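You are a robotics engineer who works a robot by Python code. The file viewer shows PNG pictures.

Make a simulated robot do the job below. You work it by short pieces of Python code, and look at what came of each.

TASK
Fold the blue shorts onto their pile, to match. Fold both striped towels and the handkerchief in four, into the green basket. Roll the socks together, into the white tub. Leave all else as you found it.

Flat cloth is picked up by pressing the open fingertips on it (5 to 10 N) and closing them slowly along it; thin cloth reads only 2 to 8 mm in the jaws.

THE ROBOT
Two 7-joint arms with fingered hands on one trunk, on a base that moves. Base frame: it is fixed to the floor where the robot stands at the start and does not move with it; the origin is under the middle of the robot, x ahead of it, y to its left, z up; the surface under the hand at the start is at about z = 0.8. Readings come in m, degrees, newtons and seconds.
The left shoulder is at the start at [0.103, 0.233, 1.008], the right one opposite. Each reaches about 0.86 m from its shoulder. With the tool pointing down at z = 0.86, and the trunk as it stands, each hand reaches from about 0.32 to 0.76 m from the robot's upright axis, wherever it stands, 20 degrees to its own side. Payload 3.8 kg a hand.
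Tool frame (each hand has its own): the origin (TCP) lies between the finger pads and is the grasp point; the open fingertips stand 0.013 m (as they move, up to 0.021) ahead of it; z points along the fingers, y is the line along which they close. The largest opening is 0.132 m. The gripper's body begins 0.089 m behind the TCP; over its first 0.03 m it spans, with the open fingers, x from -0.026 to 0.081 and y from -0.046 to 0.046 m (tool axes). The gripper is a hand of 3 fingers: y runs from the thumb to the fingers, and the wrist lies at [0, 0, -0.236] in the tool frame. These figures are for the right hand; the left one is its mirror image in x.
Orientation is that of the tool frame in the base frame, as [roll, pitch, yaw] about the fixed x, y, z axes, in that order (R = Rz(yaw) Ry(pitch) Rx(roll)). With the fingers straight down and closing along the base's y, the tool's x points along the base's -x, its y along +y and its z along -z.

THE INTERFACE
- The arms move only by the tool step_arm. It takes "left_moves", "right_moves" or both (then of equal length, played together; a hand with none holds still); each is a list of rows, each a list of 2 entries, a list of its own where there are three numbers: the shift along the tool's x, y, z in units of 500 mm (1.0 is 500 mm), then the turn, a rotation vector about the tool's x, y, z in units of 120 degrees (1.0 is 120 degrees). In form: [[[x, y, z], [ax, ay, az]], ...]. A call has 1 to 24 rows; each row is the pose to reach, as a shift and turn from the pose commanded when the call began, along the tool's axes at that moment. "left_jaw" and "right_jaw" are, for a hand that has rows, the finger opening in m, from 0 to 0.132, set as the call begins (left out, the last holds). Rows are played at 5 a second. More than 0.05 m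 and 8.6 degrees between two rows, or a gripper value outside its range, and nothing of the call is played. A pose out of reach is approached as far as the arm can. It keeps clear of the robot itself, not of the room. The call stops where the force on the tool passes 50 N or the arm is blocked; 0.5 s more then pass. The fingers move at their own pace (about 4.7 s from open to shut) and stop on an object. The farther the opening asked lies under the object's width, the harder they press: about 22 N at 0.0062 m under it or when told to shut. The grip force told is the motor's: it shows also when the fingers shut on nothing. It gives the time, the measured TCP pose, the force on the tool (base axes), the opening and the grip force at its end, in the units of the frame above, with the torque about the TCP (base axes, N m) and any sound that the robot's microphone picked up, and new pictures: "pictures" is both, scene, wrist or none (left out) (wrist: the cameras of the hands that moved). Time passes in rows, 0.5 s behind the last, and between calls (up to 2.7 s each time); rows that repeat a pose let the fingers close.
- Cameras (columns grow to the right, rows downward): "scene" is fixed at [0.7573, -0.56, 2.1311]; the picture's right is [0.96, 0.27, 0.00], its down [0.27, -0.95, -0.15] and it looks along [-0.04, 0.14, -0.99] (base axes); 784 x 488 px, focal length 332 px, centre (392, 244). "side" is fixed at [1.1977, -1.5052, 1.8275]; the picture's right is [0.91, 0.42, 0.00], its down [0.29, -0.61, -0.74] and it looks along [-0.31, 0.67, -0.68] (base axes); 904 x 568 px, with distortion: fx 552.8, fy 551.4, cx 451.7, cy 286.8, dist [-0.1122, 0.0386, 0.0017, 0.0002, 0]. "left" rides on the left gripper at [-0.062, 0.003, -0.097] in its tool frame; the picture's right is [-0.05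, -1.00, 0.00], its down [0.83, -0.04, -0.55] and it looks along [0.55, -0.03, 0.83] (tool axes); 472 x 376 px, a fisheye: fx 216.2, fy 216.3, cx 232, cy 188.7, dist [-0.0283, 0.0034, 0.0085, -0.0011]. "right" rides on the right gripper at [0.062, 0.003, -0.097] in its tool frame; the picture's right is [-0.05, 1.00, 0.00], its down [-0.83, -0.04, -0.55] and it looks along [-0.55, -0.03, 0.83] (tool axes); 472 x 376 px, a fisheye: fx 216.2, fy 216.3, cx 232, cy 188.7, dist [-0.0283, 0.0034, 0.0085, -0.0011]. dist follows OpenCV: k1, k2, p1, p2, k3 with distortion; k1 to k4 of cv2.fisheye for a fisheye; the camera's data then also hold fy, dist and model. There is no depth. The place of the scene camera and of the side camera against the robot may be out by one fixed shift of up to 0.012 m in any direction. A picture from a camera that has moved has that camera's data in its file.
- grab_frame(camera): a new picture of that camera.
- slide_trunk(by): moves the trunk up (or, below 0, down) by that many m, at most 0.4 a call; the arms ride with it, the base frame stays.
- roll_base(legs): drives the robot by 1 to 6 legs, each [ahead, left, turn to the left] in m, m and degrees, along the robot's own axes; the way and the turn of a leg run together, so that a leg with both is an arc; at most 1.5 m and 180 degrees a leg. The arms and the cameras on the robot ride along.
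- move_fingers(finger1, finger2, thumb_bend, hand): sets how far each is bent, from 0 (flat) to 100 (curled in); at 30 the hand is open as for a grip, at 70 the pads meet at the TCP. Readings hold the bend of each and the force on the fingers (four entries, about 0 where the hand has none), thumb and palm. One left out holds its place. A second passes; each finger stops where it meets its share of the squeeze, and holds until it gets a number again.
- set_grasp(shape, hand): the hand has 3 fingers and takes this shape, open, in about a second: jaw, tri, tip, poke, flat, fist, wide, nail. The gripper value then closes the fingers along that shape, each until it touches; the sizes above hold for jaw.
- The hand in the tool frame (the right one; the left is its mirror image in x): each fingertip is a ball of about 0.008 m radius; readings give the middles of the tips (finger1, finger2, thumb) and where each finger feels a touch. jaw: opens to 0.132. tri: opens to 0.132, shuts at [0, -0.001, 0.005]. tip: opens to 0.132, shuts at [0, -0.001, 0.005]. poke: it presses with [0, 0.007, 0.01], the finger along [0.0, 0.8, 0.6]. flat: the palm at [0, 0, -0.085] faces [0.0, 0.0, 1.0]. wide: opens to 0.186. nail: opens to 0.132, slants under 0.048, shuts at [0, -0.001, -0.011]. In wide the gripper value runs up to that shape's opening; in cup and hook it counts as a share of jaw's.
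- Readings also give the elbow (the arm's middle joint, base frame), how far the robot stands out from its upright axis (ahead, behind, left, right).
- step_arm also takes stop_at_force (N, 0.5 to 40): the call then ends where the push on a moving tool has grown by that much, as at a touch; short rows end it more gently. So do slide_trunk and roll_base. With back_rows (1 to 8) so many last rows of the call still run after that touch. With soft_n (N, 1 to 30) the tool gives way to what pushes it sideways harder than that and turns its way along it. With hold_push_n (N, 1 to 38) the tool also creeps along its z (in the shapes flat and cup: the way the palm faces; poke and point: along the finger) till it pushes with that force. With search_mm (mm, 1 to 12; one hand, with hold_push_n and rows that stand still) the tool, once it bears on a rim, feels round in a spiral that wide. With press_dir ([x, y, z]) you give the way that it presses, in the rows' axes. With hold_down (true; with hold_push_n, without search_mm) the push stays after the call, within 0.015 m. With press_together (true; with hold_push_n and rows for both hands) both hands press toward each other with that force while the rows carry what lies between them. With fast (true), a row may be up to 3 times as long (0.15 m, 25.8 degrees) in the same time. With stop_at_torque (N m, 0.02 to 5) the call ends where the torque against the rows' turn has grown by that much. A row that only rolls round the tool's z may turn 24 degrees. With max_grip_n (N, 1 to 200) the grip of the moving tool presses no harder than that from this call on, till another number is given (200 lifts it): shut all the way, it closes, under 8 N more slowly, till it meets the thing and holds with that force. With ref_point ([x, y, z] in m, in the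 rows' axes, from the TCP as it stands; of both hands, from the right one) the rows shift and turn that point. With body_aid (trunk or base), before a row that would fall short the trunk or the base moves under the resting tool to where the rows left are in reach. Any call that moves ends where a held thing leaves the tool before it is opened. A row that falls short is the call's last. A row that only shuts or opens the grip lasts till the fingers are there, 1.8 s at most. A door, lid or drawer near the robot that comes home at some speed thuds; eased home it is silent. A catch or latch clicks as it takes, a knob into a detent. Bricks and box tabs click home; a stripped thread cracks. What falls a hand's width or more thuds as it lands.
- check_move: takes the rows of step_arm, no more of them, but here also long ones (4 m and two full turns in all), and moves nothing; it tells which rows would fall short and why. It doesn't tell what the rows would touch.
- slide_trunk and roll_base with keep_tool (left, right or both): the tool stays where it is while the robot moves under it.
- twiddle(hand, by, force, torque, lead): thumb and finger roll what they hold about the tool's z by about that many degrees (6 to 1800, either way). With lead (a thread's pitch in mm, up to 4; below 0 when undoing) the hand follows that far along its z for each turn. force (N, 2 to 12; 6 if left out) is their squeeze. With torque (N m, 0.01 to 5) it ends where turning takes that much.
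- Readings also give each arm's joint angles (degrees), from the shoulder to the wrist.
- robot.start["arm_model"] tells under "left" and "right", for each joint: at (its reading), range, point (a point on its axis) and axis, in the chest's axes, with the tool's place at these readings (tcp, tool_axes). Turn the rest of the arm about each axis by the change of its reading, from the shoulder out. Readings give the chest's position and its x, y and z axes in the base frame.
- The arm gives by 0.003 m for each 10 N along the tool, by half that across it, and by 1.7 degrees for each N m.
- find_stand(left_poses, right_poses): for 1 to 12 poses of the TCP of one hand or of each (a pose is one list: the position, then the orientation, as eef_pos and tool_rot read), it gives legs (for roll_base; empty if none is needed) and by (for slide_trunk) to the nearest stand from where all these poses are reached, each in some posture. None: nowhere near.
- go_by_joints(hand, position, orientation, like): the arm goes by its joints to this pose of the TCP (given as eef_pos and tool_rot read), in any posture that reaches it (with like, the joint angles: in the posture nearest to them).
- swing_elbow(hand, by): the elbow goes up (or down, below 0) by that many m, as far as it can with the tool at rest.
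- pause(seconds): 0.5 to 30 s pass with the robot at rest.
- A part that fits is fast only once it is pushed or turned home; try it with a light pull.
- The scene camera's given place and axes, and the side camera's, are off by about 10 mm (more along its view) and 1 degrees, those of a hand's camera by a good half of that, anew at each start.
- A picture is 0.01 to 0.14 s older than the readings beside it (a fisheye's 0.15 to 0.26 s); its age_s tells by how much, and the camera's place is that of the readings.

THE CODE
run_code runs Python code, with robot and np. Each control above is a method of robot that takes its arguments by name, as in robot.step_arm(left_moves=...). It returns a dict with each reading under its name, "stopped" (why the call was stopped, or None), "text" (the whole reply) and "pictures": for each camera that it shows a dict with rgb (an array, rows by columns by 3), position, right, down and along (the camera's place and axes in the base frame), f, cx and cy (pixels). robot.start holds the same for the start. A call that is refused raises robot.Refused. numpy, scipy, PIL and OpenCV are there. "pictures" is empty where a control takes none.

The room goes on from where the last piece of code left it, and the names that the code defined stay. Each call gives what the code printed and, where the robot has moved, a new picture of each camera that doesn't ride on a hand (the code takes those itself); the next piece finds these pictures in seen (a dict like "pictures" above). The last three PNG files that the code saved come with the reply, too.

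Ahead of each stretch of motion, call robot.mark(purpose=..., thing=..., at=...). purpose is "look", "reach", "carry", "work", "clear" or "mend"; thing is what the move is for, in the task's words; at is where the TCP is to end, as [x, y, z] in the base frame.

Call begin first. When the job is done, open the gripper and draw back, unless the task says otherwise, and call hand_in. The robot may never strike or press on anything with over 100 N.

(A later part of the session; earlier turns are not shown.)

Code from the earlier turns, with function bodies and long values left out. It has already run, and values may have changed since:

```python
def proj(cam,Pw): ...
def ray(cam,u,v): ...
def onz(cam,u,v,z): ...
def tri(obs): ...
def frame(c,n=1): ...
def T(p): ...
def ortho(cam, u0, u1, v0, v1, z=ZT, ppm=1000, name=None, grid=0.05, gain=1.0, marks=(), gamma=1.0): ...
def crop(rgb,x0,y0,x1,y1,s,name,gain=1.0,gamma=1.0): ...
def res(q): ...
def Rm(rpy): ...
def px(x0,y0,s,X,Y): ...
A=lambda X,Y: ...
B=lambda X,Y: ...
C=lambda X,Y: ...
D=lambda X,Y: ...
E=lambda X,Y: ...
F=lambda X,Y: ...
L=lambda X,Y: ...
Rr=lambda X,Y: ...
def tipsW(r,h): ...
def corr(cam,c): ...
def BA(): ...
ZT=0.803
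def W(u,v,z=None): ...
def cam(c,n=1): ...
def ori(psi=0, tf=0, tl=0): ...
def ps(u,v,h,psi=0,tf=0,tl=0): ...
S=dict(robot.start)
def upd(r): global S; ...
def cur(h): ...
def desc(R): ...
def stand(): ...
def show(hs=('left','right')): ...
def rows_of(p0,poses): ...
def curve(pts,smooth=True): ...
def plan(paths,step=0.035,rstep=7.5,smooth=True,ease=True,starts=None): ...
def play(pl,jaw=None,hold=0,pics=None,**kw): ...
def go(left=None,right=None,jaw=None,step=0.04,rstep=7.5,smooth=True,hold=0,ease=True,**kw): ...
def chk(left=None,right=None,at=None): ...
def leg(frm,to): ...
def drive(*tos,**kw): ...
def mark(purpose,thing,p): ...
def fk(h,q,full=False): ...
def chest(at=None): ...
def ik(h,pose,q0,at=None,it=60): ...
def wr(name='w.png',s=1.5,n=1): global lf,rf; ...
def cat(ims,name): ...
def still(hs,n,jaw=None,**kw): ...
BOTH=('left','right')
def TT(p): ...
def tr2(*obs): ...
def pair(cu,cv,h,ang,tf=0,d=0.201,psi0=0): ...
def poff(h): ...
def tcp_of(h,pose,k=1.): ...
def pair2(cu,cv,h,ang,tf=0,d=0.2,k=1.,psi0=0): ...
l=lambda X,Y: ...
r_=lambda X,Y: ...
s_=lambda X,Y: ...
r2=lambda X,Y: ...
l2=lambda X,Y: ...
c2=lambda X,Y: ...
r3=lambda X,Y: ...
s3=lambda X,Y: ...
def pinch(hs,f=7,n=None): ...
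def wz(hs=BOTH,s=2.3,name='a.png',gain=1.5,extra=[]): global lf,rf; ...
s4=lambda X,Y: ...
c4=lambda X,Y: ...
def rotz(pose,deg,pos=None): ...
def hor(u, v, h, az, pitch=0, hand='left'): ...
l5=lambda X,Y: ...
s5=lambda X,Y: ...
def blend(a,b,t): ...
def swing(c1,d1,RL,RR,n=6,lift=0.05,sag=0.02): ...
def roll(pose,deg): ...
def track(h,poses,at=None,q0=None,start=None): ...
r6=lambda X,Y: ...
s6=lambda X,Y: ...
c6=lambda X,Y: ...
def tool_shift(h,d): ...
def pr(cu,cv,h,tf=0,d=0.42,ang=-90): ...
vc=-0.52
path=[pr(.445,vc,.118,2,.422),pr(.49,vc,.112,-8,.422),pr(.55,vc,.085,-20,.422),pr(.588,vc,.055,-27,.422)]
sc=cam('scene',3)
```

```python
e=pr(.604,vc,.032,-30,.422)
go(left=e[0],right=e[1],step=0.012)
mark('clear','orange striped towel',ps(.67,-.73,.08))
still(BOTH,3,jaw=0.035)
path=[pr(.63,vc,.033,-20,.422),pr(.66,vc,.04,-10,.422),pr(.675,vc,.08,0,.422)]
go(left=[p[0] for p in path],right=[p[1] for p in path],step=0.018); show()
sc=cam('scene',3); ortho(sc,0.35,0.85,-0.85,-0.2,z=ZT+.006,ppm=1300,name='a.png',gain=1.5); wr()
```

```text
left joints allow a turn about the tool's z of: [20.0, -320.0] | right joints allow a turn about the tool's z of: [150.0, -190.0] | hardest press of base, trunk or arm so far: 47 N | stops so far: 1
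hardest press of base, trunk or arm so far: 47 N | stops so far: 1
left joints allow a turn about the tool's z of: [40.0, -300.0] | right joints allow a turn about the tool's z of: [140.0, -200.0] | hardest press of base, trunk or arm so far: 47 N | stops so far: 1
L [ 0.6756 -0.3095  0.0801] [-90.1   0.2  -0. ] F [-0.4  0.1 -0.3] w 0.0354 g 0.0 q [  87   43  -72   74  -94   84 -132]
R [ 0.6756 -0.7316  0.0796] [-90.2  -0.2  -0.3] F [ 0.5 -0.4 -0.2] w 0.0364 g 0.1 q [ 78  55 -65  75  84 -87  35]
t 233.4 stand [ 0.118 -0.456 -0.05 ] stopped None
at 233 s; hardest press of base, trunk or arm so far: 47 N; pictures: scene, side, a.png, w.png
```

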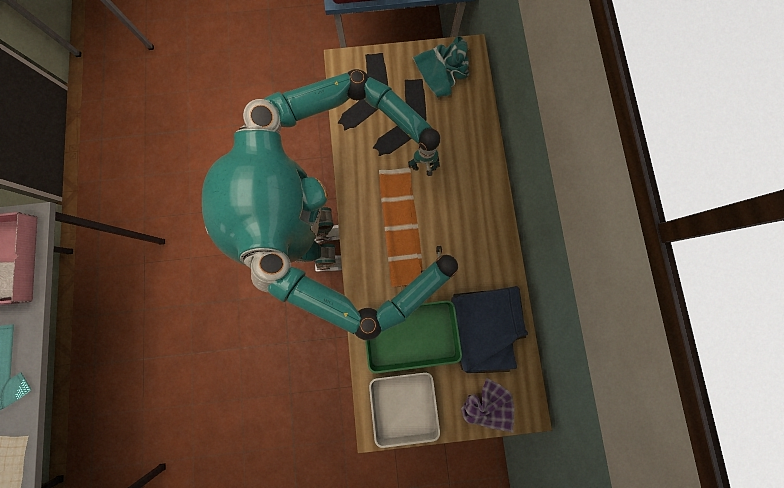

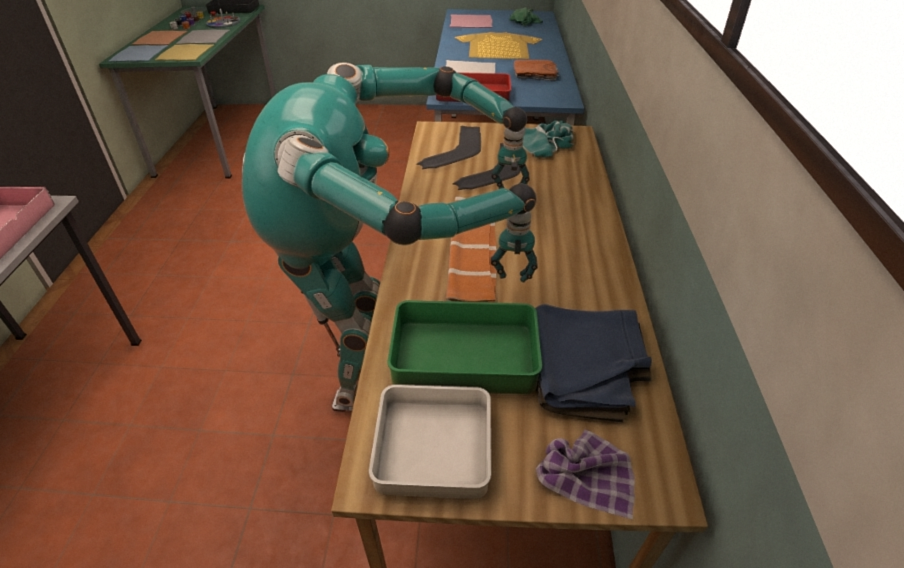

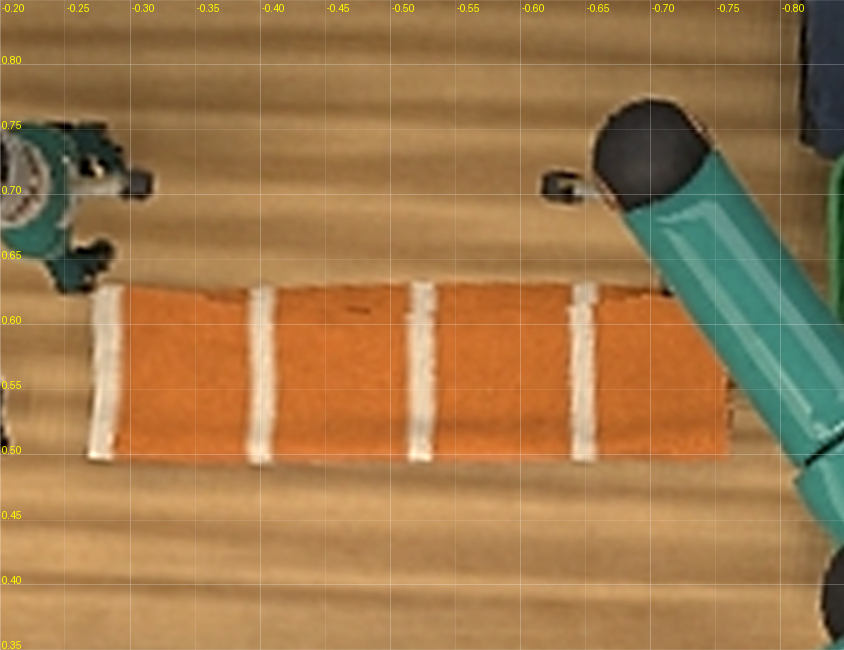

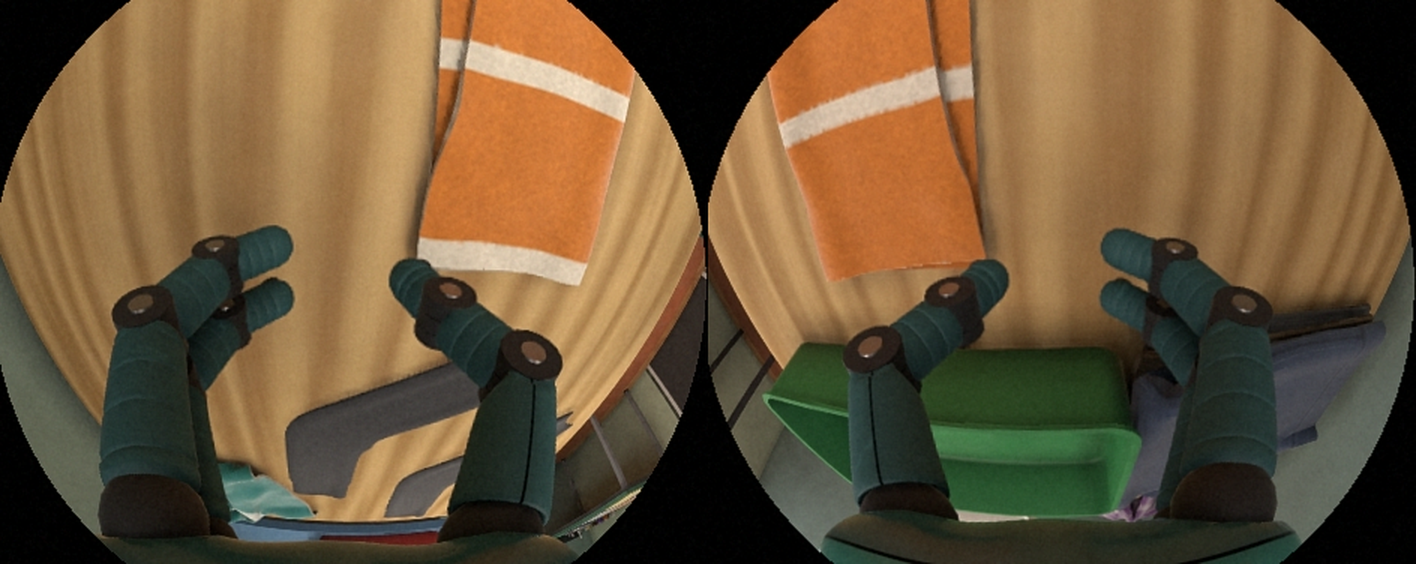

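```python
b1=[ps(.62,-.80,.135,-65),ps(.51,-.92,.14,-25),ps(.45,-.955,.11,-6.5),ps(.435,-.955,.058,-6.5)]
b2=[ps(.359,-.958,.058,-6.5)]
b3=[ps(.385,-.955,.07,-6.5),ps(.40,-.94,.13,-5),ps(.48,-.75,.13,0),ps(.558,-.52,.06,0)]
track('right',b1+b2+b3); chk(right=b1+b2)
```

```text
r [ 0.62  -0.8    0.135] [-65.  -0.   0.] [ 76  72 -61  90  90 -89  10] el [ 0.36 -0.94  0.38] OK
r [ 0.51 -0.92  0.14] [-25.  -0.   0.] [ 62  99 -58 105  99 -78 -42] el [ 0.23 -1.    0.43] OK
r [ 0.45  -0.955  0.11 ] [-6.5 -0.   0. ] [ 53 110 -62 111 102 -65 -67] el [ 0.18 -1.01  0.47] OK
r [ 0.435 -0.955  0.058] [-6.5 -0.   0. ] [ 49 108 -66 112  97 -57 -65] el [ 0.19 -1.01  0.45] OK
r [ 0.359 -0.958  0.058] [-6.5 -0.   0. ] [ 42 120 -71 124  97 -45 -66] el [ 0.15 -0.99  0.5 ] OK
r [ 0.385 -0.955  0.07 ] [-6.5 -0.   0. ] [ 45 117 -68 121  99 -51 -66] el [ 0.15 -1.    0.49] OK
r [ 0.4  -0.94  0.13] [-5. -0.  0.] [ 50 121 -62 122 105 -60 -68] el [ 0.14 -0.99  0.51] OK
r [ 0.48 -0.75  0.13] [-0. -0.  0.] [ 62  83 -50 126  90 -88 -32] el [ 0.3  -0.99  0.38] OK
r [ 0.558 -0.52   0.06 ] [-0. -0.  0.] [ 76  37 -63  98  74 -94 -17] el [ 0.45 -0.8   0.29] OK
every row is in reach
right fingertips at the last pose, as now bent (base frame): [[0.669, -0.738, 0.856], [0.692, -0.731, 0.856], [0.694, -0.786, 0.857]]
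at 233 s; hardest press of base, trunk or arm so far: 47 N; pictures: scene, side
```

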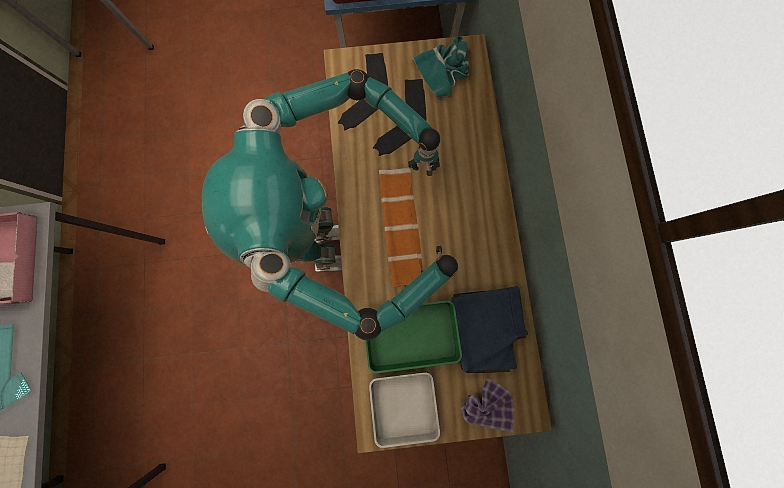

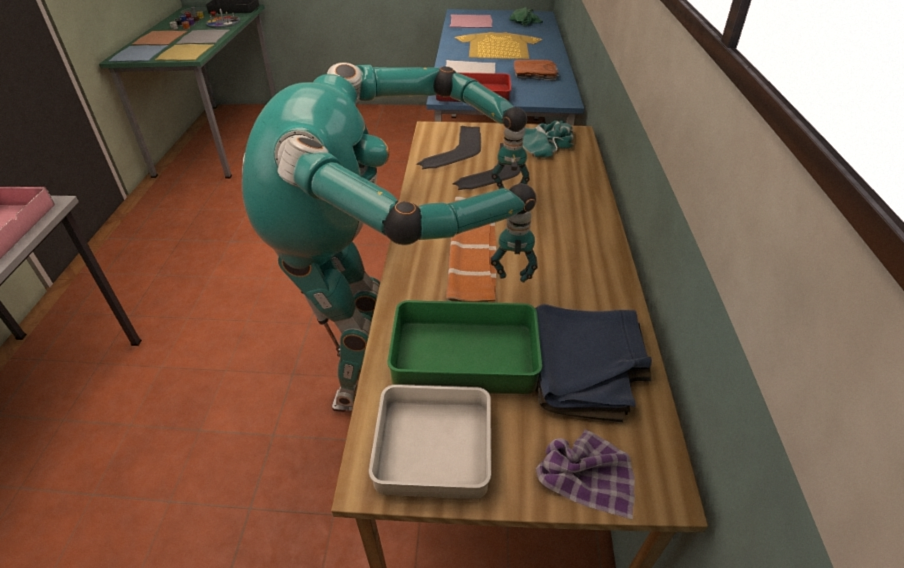

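```python
mark('mend','green basket',b2[0])
go(right=b1,jaw=0.08,step=0.035); show(['right']); print(TT(S['right_elbow']).round(3))
go(right=ps(.363,-.958,.058,-6.5),step=0.01,stop_at_force=10); show(['right'])
sc=cam('scene',3); wz(['right'],extra=[ortho(sc,0.25,0.8,-1.4,-0.75,z=ZT+.078,ppm=1080,gain=1.6)])
```

```text
right joints allow a turn about the tool's z of: [230.0, -100.0] | hardest press of base, trunk or arm so far: 47 N | stops so far: 1
R [ 0.4361 -0.9553  0.0576] [-6.5 -0.1  0.2] F [ 0.9 -0.6 -0.1] w 0.0779 g 0.0 q [ 46 108 -63 112  97 -58 -65]
t 236.5 stand [ 0.118 -0.456 -0.05 ] stopped None
[ 0.186 -1.009  0.45 ]
right joints allow a turn about the tool's z of: [240.0, -100.0] | hardest press of base, trunk or arm so far: 47 N | stops so far: 1
R [ 0.3632 -0.9579  0.0584] [-6.5 -0.1  0.1] F [ 0.7 -0.3 -0.2] w 0.0799 g 0.1 q [ 40 119 -68 123  98 -46 -66]
t 239.8 stand [ 0.118 -0.456 -0.05 ] stopped None
at 240 s; hardest press of base, trunk or arm so far: 47 N; pictures: scene, side, a.png
```

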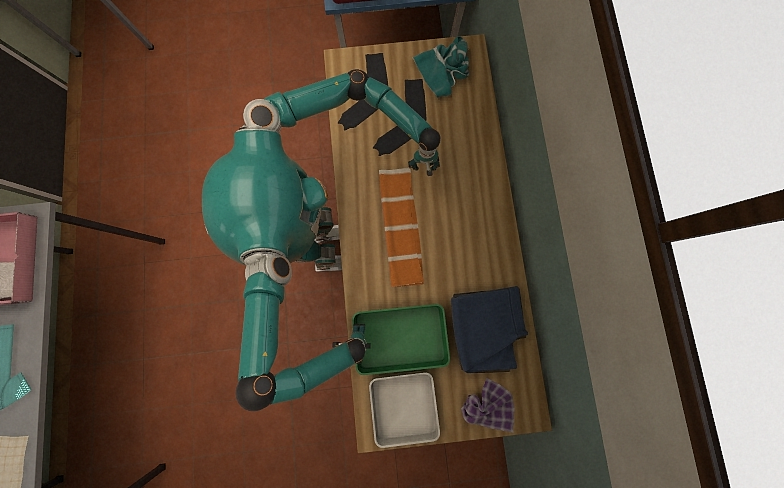

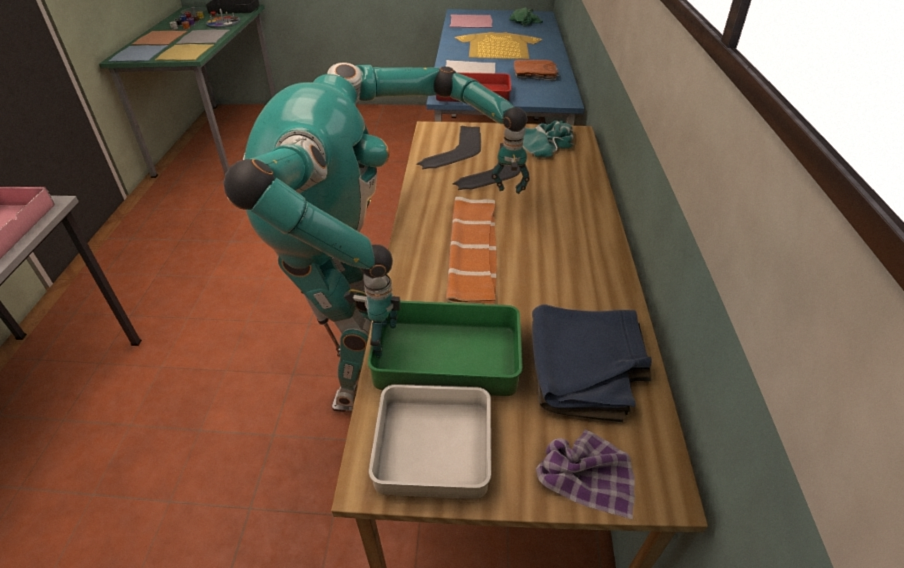

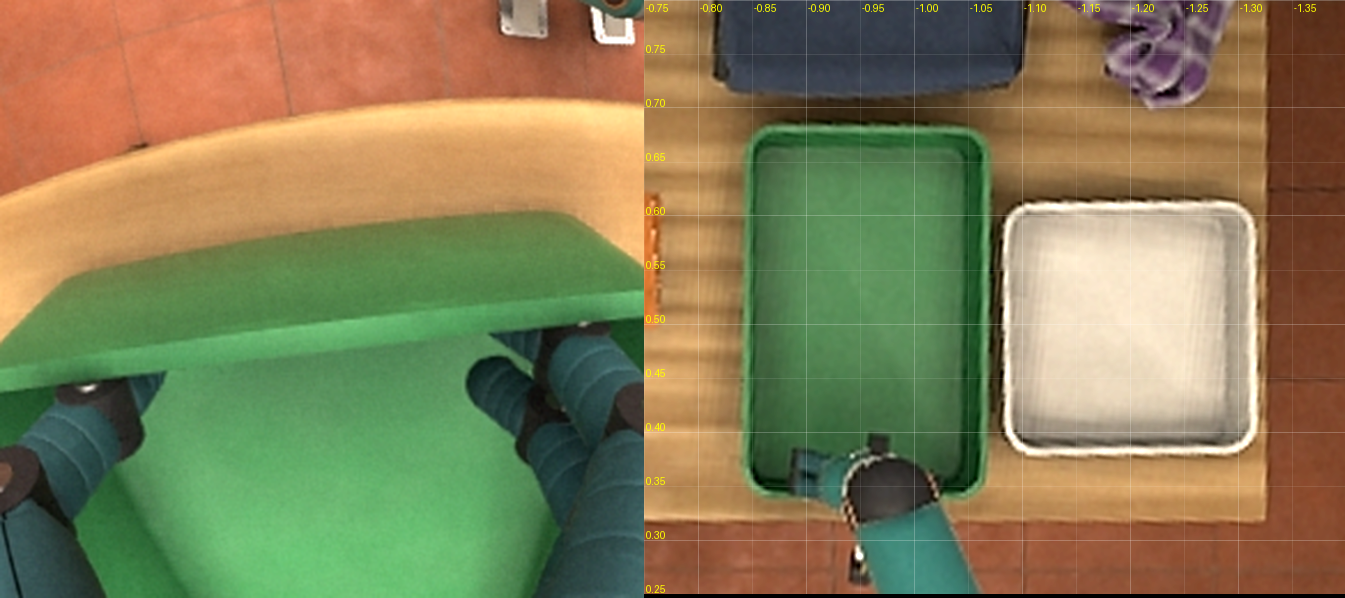

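```python
mark('reach','orange striped towel',ps(.56,-.52,.016))
go(right=[ps(.385,-.955,.075,-6.5),ps(.41,-.93,.135,-5),ps(.48,-.76,.135,0),ps(.556,-.52,.07,0)],jaw=0.07,step=0.04); show(['right'])
rf=cam('right',2); ortho(rf,0.45,0.7,-0.8,-0.24,z=ZT+.007,ppm=2200,name='a.png',gain=1.4,marks=[T(p) for p in tipsW(S,'right')])
```

```text
right joints allow a turn about the tool's z of: [190.0, -150.0] | hardest press of base, trunk or arm so far: 47 N | stops so far: 1
R [ 0.5544 -0.5195  0.0694] [ 0.3  0.1 -0.2] F [ 0.4 -0.3 -0.1] w 0.069 g 0.0 q [ 79  39 -66 100  77 -92 -15]
t 243.3 stand [ 0.118 -0.456 -0.05 ] stopped None
at 243 s; hardest press of base, trunk or arm so far: 47 N; pictures: scene, side, a.png
```

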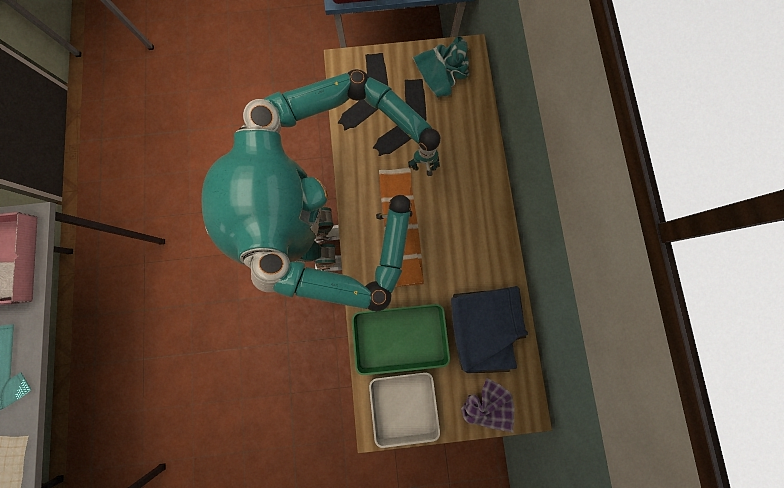

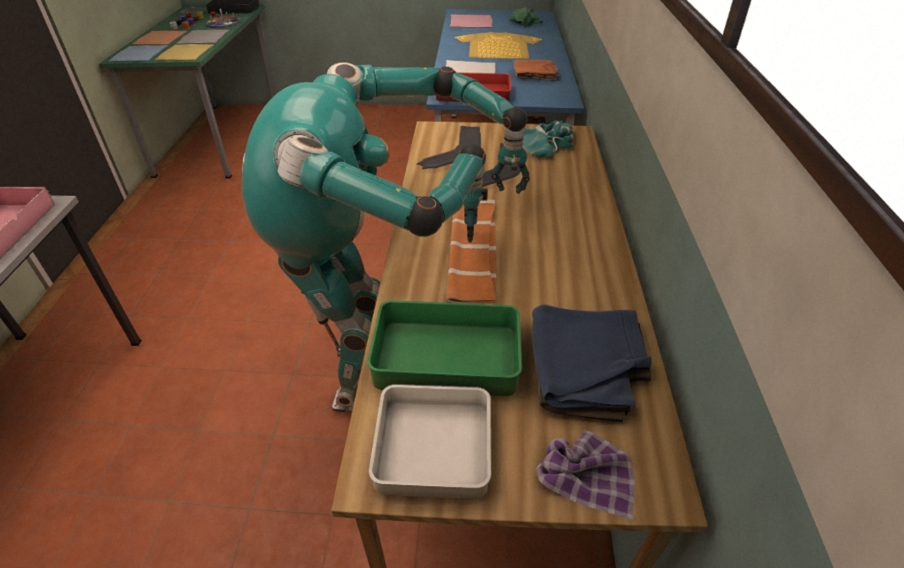

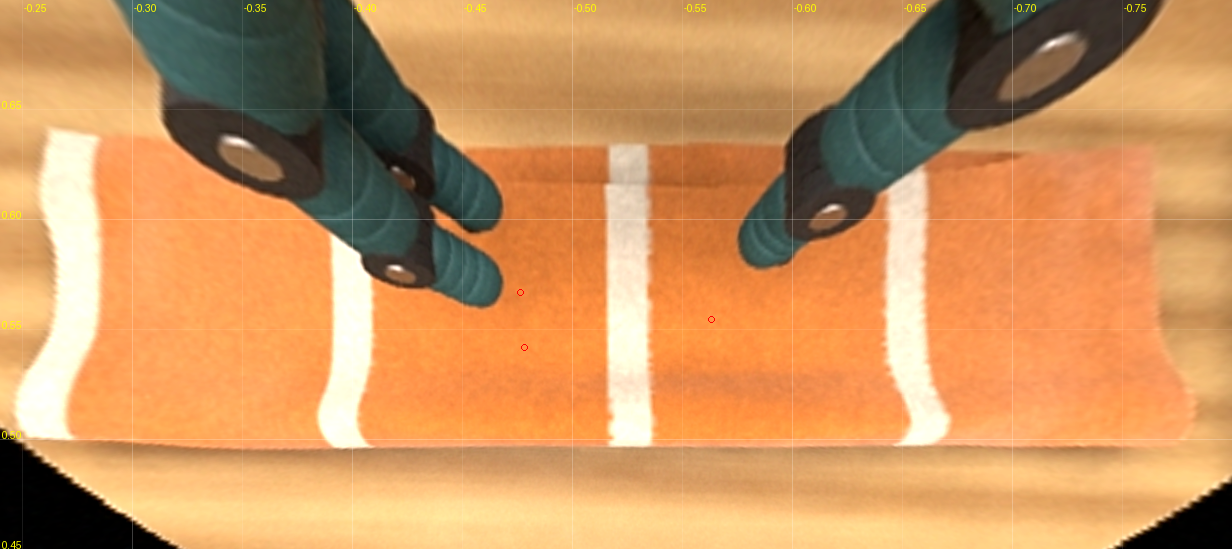

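```python
go(right=ps(.56,-.516,.027,0),step=0.022)
pinch(['right'],8); wz(['right'])
```

```text
right joints allow a turn about the tool's z of: [200.0, -150.0] | hardest press of base, trunk or arm so far: 47 N | stops so far: 1
hardest press of base, trunk or arm so far: 47 N | stops so far: 1
R [ 0.5606 -0.5161  0.0187] [-0.1  0.2  0.3] F [-0.6 -1.7  7.6] w 0.069 g 0.1 q [ 75  36 -69  95  72 -87 -17]
t 245.6 stand [ 0.118 -0.456 -0.05 ] stopped None
hardest press of base, trunk or arm so far: 47 N | stops so far: 1
R [ 0.5608 -0.5157  0.019 ] [-0.1  0.   0.2] F [0.  0.1 8. ] w 0.0071 g 22.1 q [ 75  36 -68  95  72 -88 -18]
t 252.5 stand [ 0.118 -0.456 -0.05 ] stopped None
[[0.012, 0.0075, 0.0042], [-0.0115, 0.0086, 0.0049], [0.0002, -0.0141, 0.0042]]
at 253 s; hardest press of base, trunk or arm so far: 47 N; pictures: scene, side, a.png
```

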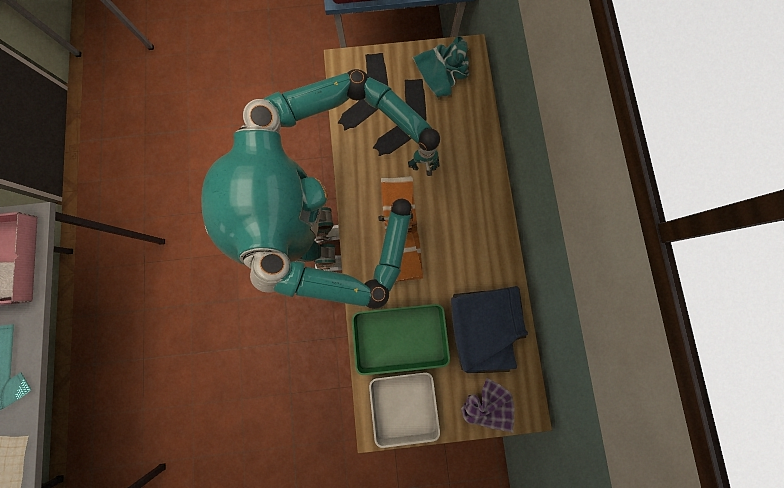

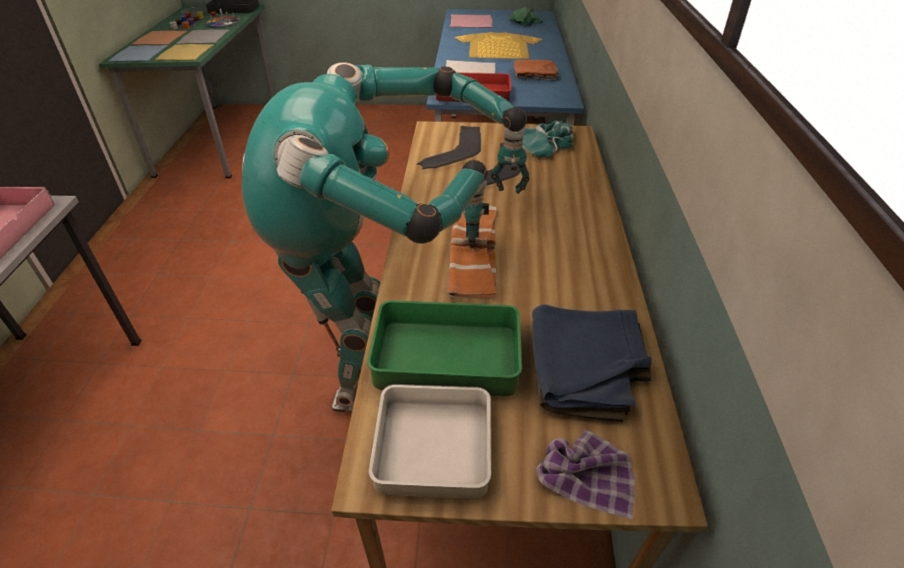

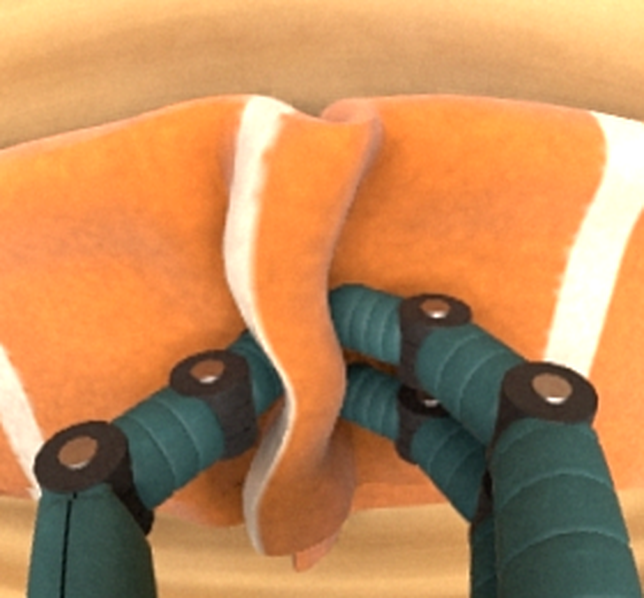

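```python
vb=-0.958
p1=[ps(.56,-.52,.12,0),ps(.565,-.55,.25,-12,6),ps(.59,-.72,.335,-50,14),ps(.625,-.93,.335,-86,18),ps(.632,vb,.30,-90,20)]
p2=[ps(.632,vb,.24,-90,22),ps(.565,vb,.17,-90,22),ps(.49,vb,.112,-90,20),ps(.436,vb,.072,-90,14)]
track('right',p1+p2)
mark('carry','orange striped towel',p2[-1])
go(right=p1,step=0.028,rstep=6); show(['right']); print(TT(S['right_elbow']).round(3))
sd=cam('side',1); wz(['right'],extra=[crop(sd['rgb'],420,190,600,400,2.85,'a.png',gain=1.5)])
```

```text
r [ 0.56 -0.52  0.12] [-0. -0.  0.] [ 83  40 -62 100  81 -96 -15] el [ 0.45 -0.8   0.33] OK
r [ 0.565 -0.55   0.25 ] [-12.   6.  -0.] [  93   47  -54  104   90 -105   -2] el [ 0.45 -0.82  0.4 ] OK
r [ 0.59  -0.72   0.335] [-50.  14.   0.] [  89   72  -43  105   93 -106   13] el [ 0.37 -0.93  0.43] OK
r [ 0.625 -0.93   0.335] [-86.  18.  -0.] [ 77  89 -39  84  92 -96  12] el [ 0.28 -0.98  0.44] OK
r [ 0.632 -0.958  0.3  ] [-90.  20.   0.] [ 70  91 -39  84  92 -88  12] el [ 0.27 -0.99  0.43] OK
r [ 0.632 -0.958  0.24 ] [-90.  22.   0.] [ 61  94 -40  89  92 -76  14] el [ 0.25 -1.    0.42] OK
r [ 0.565 -0.958  0.17 ] [-90.  22.   0.] [ 43 107 -42 105  97 -55  18] el [ 0.19 -1.01  0.46] OK
r [ 0.49  -0.958  0.112] [-90.  20.   0.] [ 33 117 -50 117  96 -36  21] el [ 0.16 -0.99  0.5 ] OK
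r [ 0.436 -0.958  0.072] [-90.  14.   0.] [ 29 119 -55 121  94 -34  22] el [ 0.16 -0.99  0.5 ] OK
right joints allow a turn about the tool's z of: [160.0, -180.0] | hardest press of base, trunk or arm so far: 47 N | stops so far: 1
R [ 0.6326 -0.9581  0.3008] [-89.9  20.3  -0.4] F [ 0.6 -0.4 -0.6] w 0.0058 g 22.4 q [ 80  94 -54  85  96 -83  12]
t 259.5 stand [ 0.118 -0.456 -0.05 ] stopped None
[ 0.262 -0.99   0.451]
at 260 s; hardest press of base, trunk or arm so far: 47 N; pictures: scene, side, a.png
```

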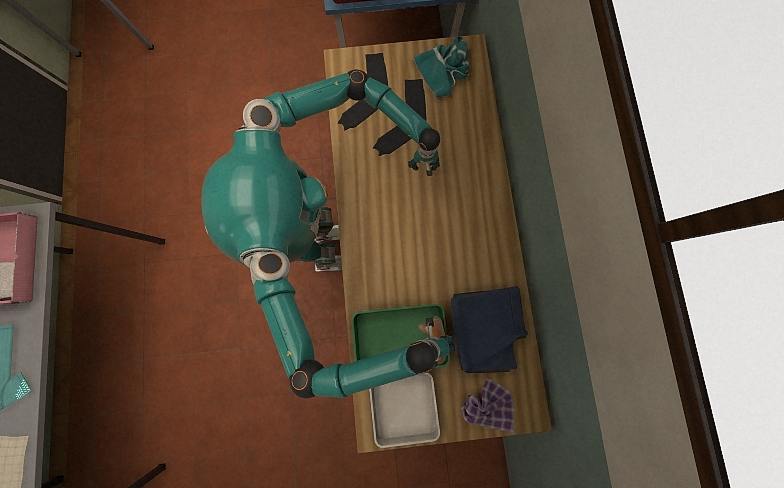

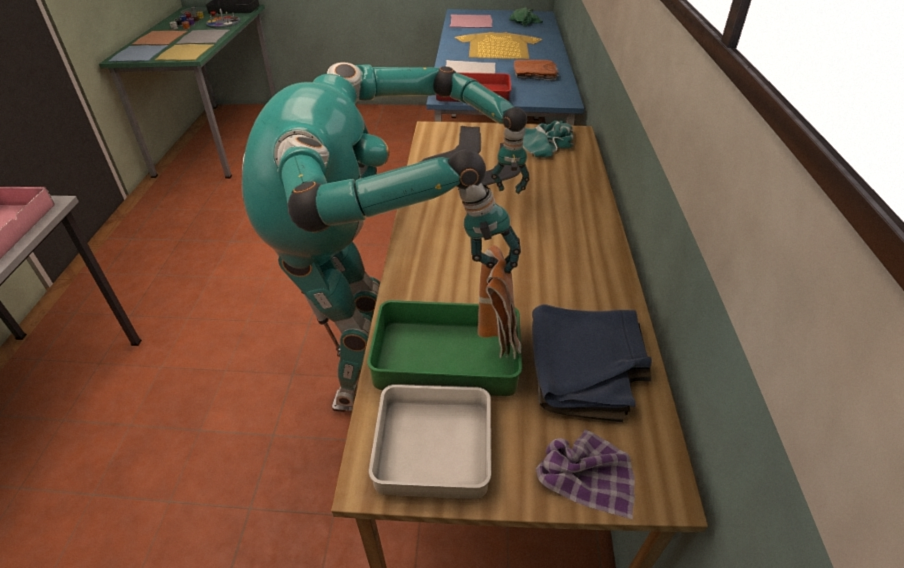

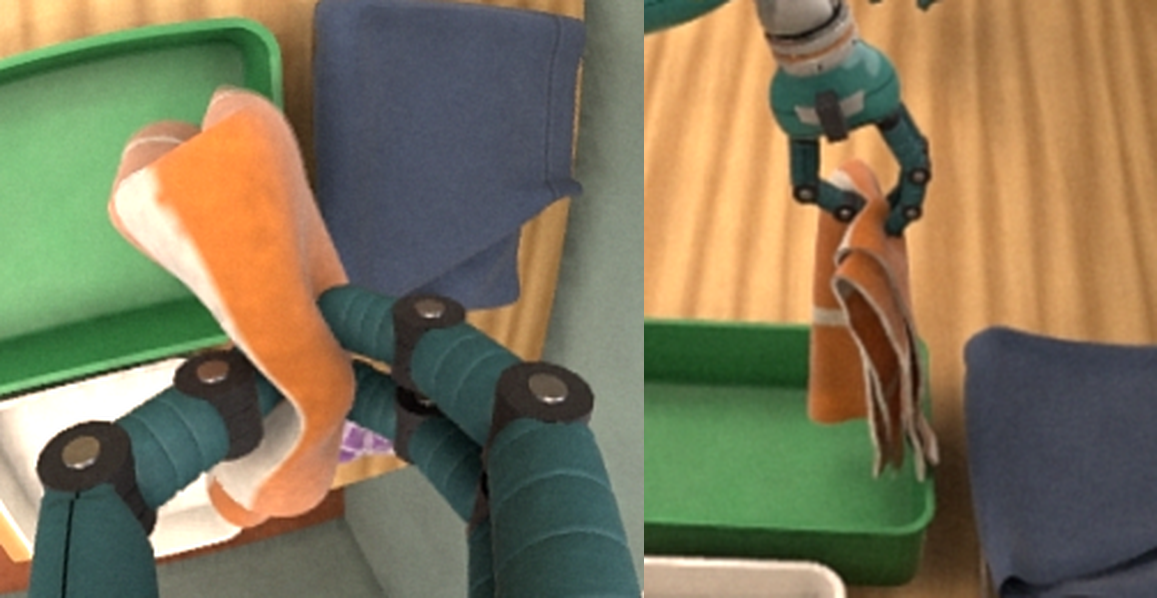

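```python
p2=[ps(.63,vb,.265,-90,22),ps(.635,vb,.235,-90,24),ps(.565,vb,.175,-90,24),ps(.49,vb,.12,-90,21),ps(.44,vb,.082,-90,16)]
go(right=p2,step=0.02,rstep=6); show(['right']); print(TT(S['right_elbow']).round(3))
sd=cam('side',2); sc=cam('scene',3); wz(['right'],extra=[crop(sd['rgb'],360,250,540,400,3.2,'a.png',gain=1.5),ortho(sc,0.3,0.72,-1.1,-0.8,z=ZT+.015,ppm=1400,gain=1.6)])
```

```text
right joints allow a turn about the tool's z of: [150.0, -190.0] | hardest press of base, trunk or arm so far: 47 N | stops so far: 1
R [ 0.4394 -0.957   0.0821] [-90.4  15.8   0.5] F [ 0.9 -0.5 -0.2] w 0.0058 g 21.9 q [ 47 119 -71 122  92 -35  22]
t 266.0 stand [ 0.118 -0.456 -0.05 ] stopped None
[ 0.146 -0.995  0.498]
at 266 s; hardest press of base, trunk or arm so far: 47 N; pictures: scene, side, a.png
```

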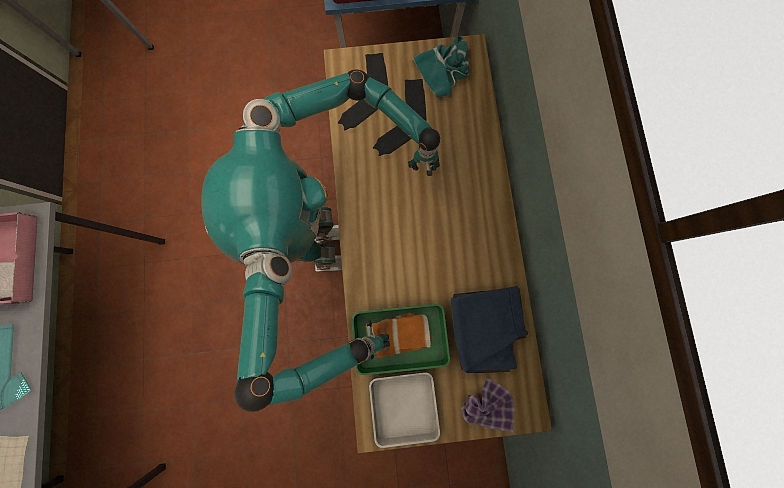

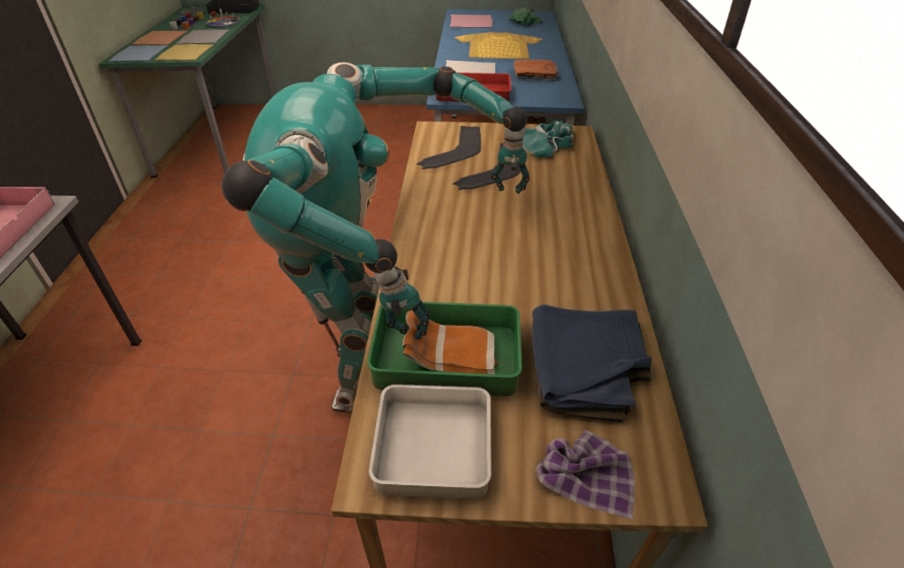

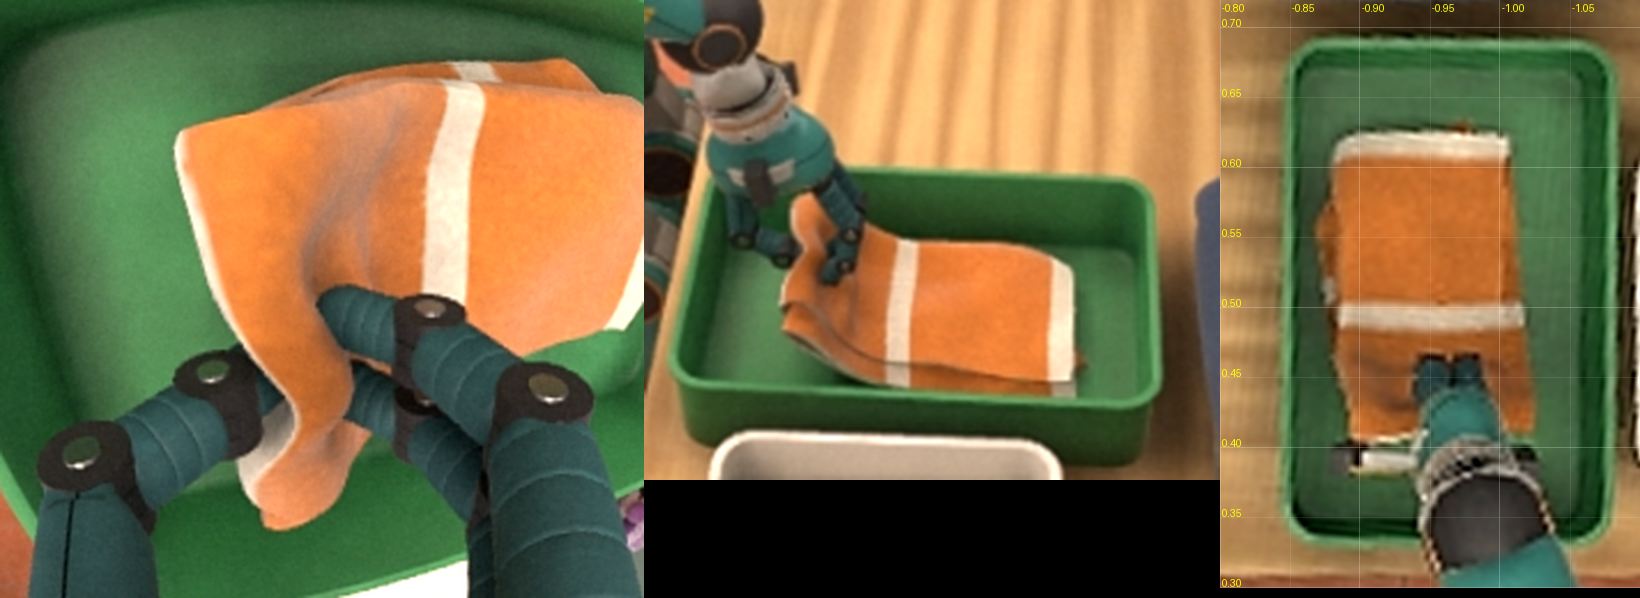

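```python
p1=[ps(.43,vb,.16,-90,10),ps(.42,vb,.25,-90,3),ps(.412,vb,.285,-90,0)]
p2=[ps(.415,vb,.235,-90,-4),ps(.48,vb,.175,-90,-10),ps(.545,vb,.12,-90,-14),ps(.585,vb,.08,-90,-14)]
track('right',p1+p2)
mark('mend','orange striped towel',p2[-1])
go(right=p1,step=0.02); show(['right']); print(TT(S['right_elbow']).round(3))
sd=cam('side',1); wz(['right'],extra=[crop(sd['rgb'],350,190,530,400,2.85,'a.png',gain=1.5)])
```

```text
r [ 0.43  -0.958  0.16 ] [-90.  10.  -0.] [ 53 125 -64 121 107 -52  12] el [ 0.12 -0.98  0.52] OK
r [ 0.42  -0.958  0.25 ] [-90.   3.  -0.] [ 58 127 -52 114 117 -76   9] el [ 0.11 -0.98  0.53] OK
r [ 0.412 -0.958  0.285] [-90.  -0.   0.] [ 59 126 -47 111 119 -85   9] el [ 0.11 -0.98  0.53] OK
r [ 0.415 -0.958  0.235] [-90.  -4.  -0.] [ 55 121 -50 111 115 -83  11] el [ 0.14 -0.99  0.51] OK
r [ 0.48  -0.958  0.175] [-90. -10.   0.] [ 55  98 -46  96 102 -95  15] el [ 0.23 -1.01  0.43] OK
r [ 0.545 -0.958  0.12 ] [-90. -14.  -0.] [  61   80  -50   76   92 -101   10] el [ 0.3  -0.98  0.36] OK
r [ 0.585 -0.958  0.08 ] [-90. -14.  -0.] [ 64  70 -52  62  86 -99   5] el [ 0.34 -0.95  0.34] OK
right joints allow a turn about the tool's z of: [180.0, -180.0] | hardest press of base, trunk or arm so far: 47 N | stops so far: 1
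R [ 0.4116 -0.9571  0.2838] [-89.6   0.2   0. ] F [ 0.4 -0.1 -0.5] w 0.0058 g 21.6 q [ 62 126 -49 112 119 -86   9]
t 269.5 stand [ 0.118 -0.456 -0.05 ] stopped None
[ 0.113 -0.978  0.528]
at 270 s; hardest press of base, trunk or arm so far: 47 N; pictures: scene, side, a.png
```

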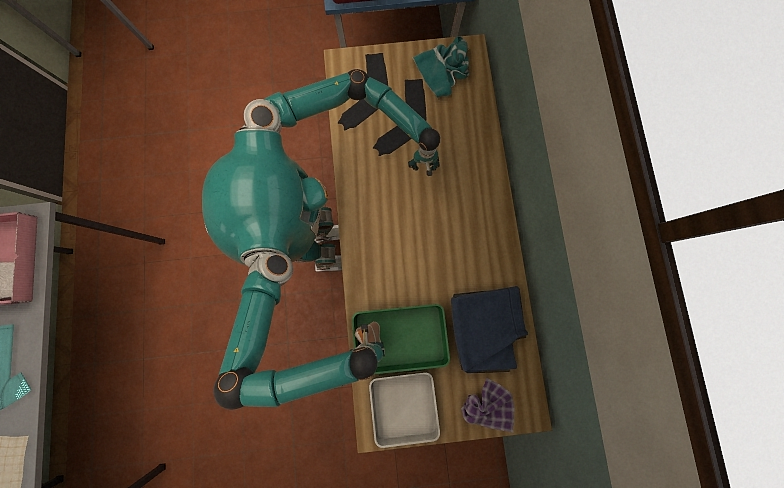

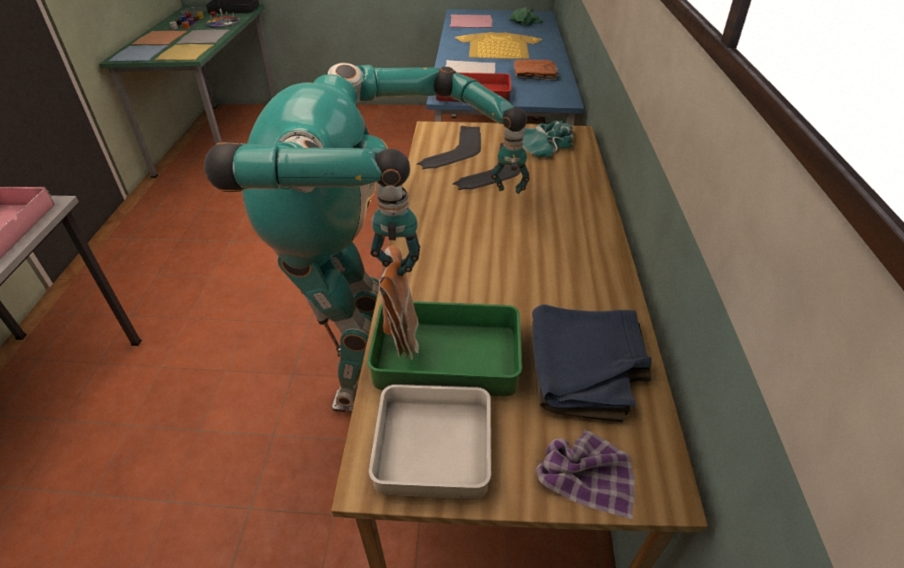

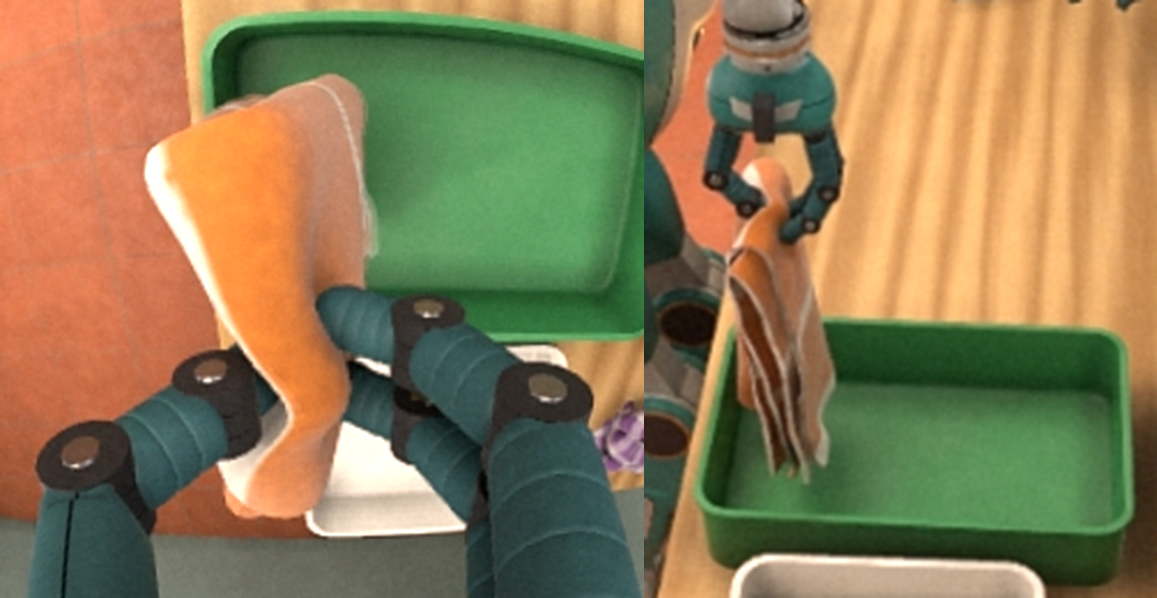

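```python
p2=[ps(.405,vb,.25,-90,-3),ps(.418,vb,.222,-90,-6),ps(.50,vb,.178,-90,-12),ps(.565,vb,.125,-90,-14),ps(.598,vb,.082,-90,-10)]
go(right=p2,step=0.02,rstep=6); show(['right']); print(TT(S['right_elbow']).round(3))
sd=cam('side',2); sc=cam('scene',3); wz(['right'],extra=[crop(sd['rgb'],360,250,540,400,3.2,'a.png',gain=1.5),ortho(sc,0.3,0.72,-1.1,-0.8,z=ZT+.015,ppm=1400,gain=1.6)])
```

```text
right joints allow a turn about the tool's z of: [160.0, -170.0] | hardest press of base, trunk or arm so far: 47 N | stops so far: 1
R [ 0.5977 -0.9588  0.0821] [-89.9  -9.9  -0.3] F [-0.  -0.1  0.2] w 0.0058 g 21.8 q [ 66  72 -55  64  88 -95   5]
t 275.6 stand [ 0.118 -0.456 -0.05 ] stopped None
[ 0.341 -0.956  0.344]
at 276 s; hardest press of base, trunk or arm so far: 47 N; pictures: scene, side, a.png
```

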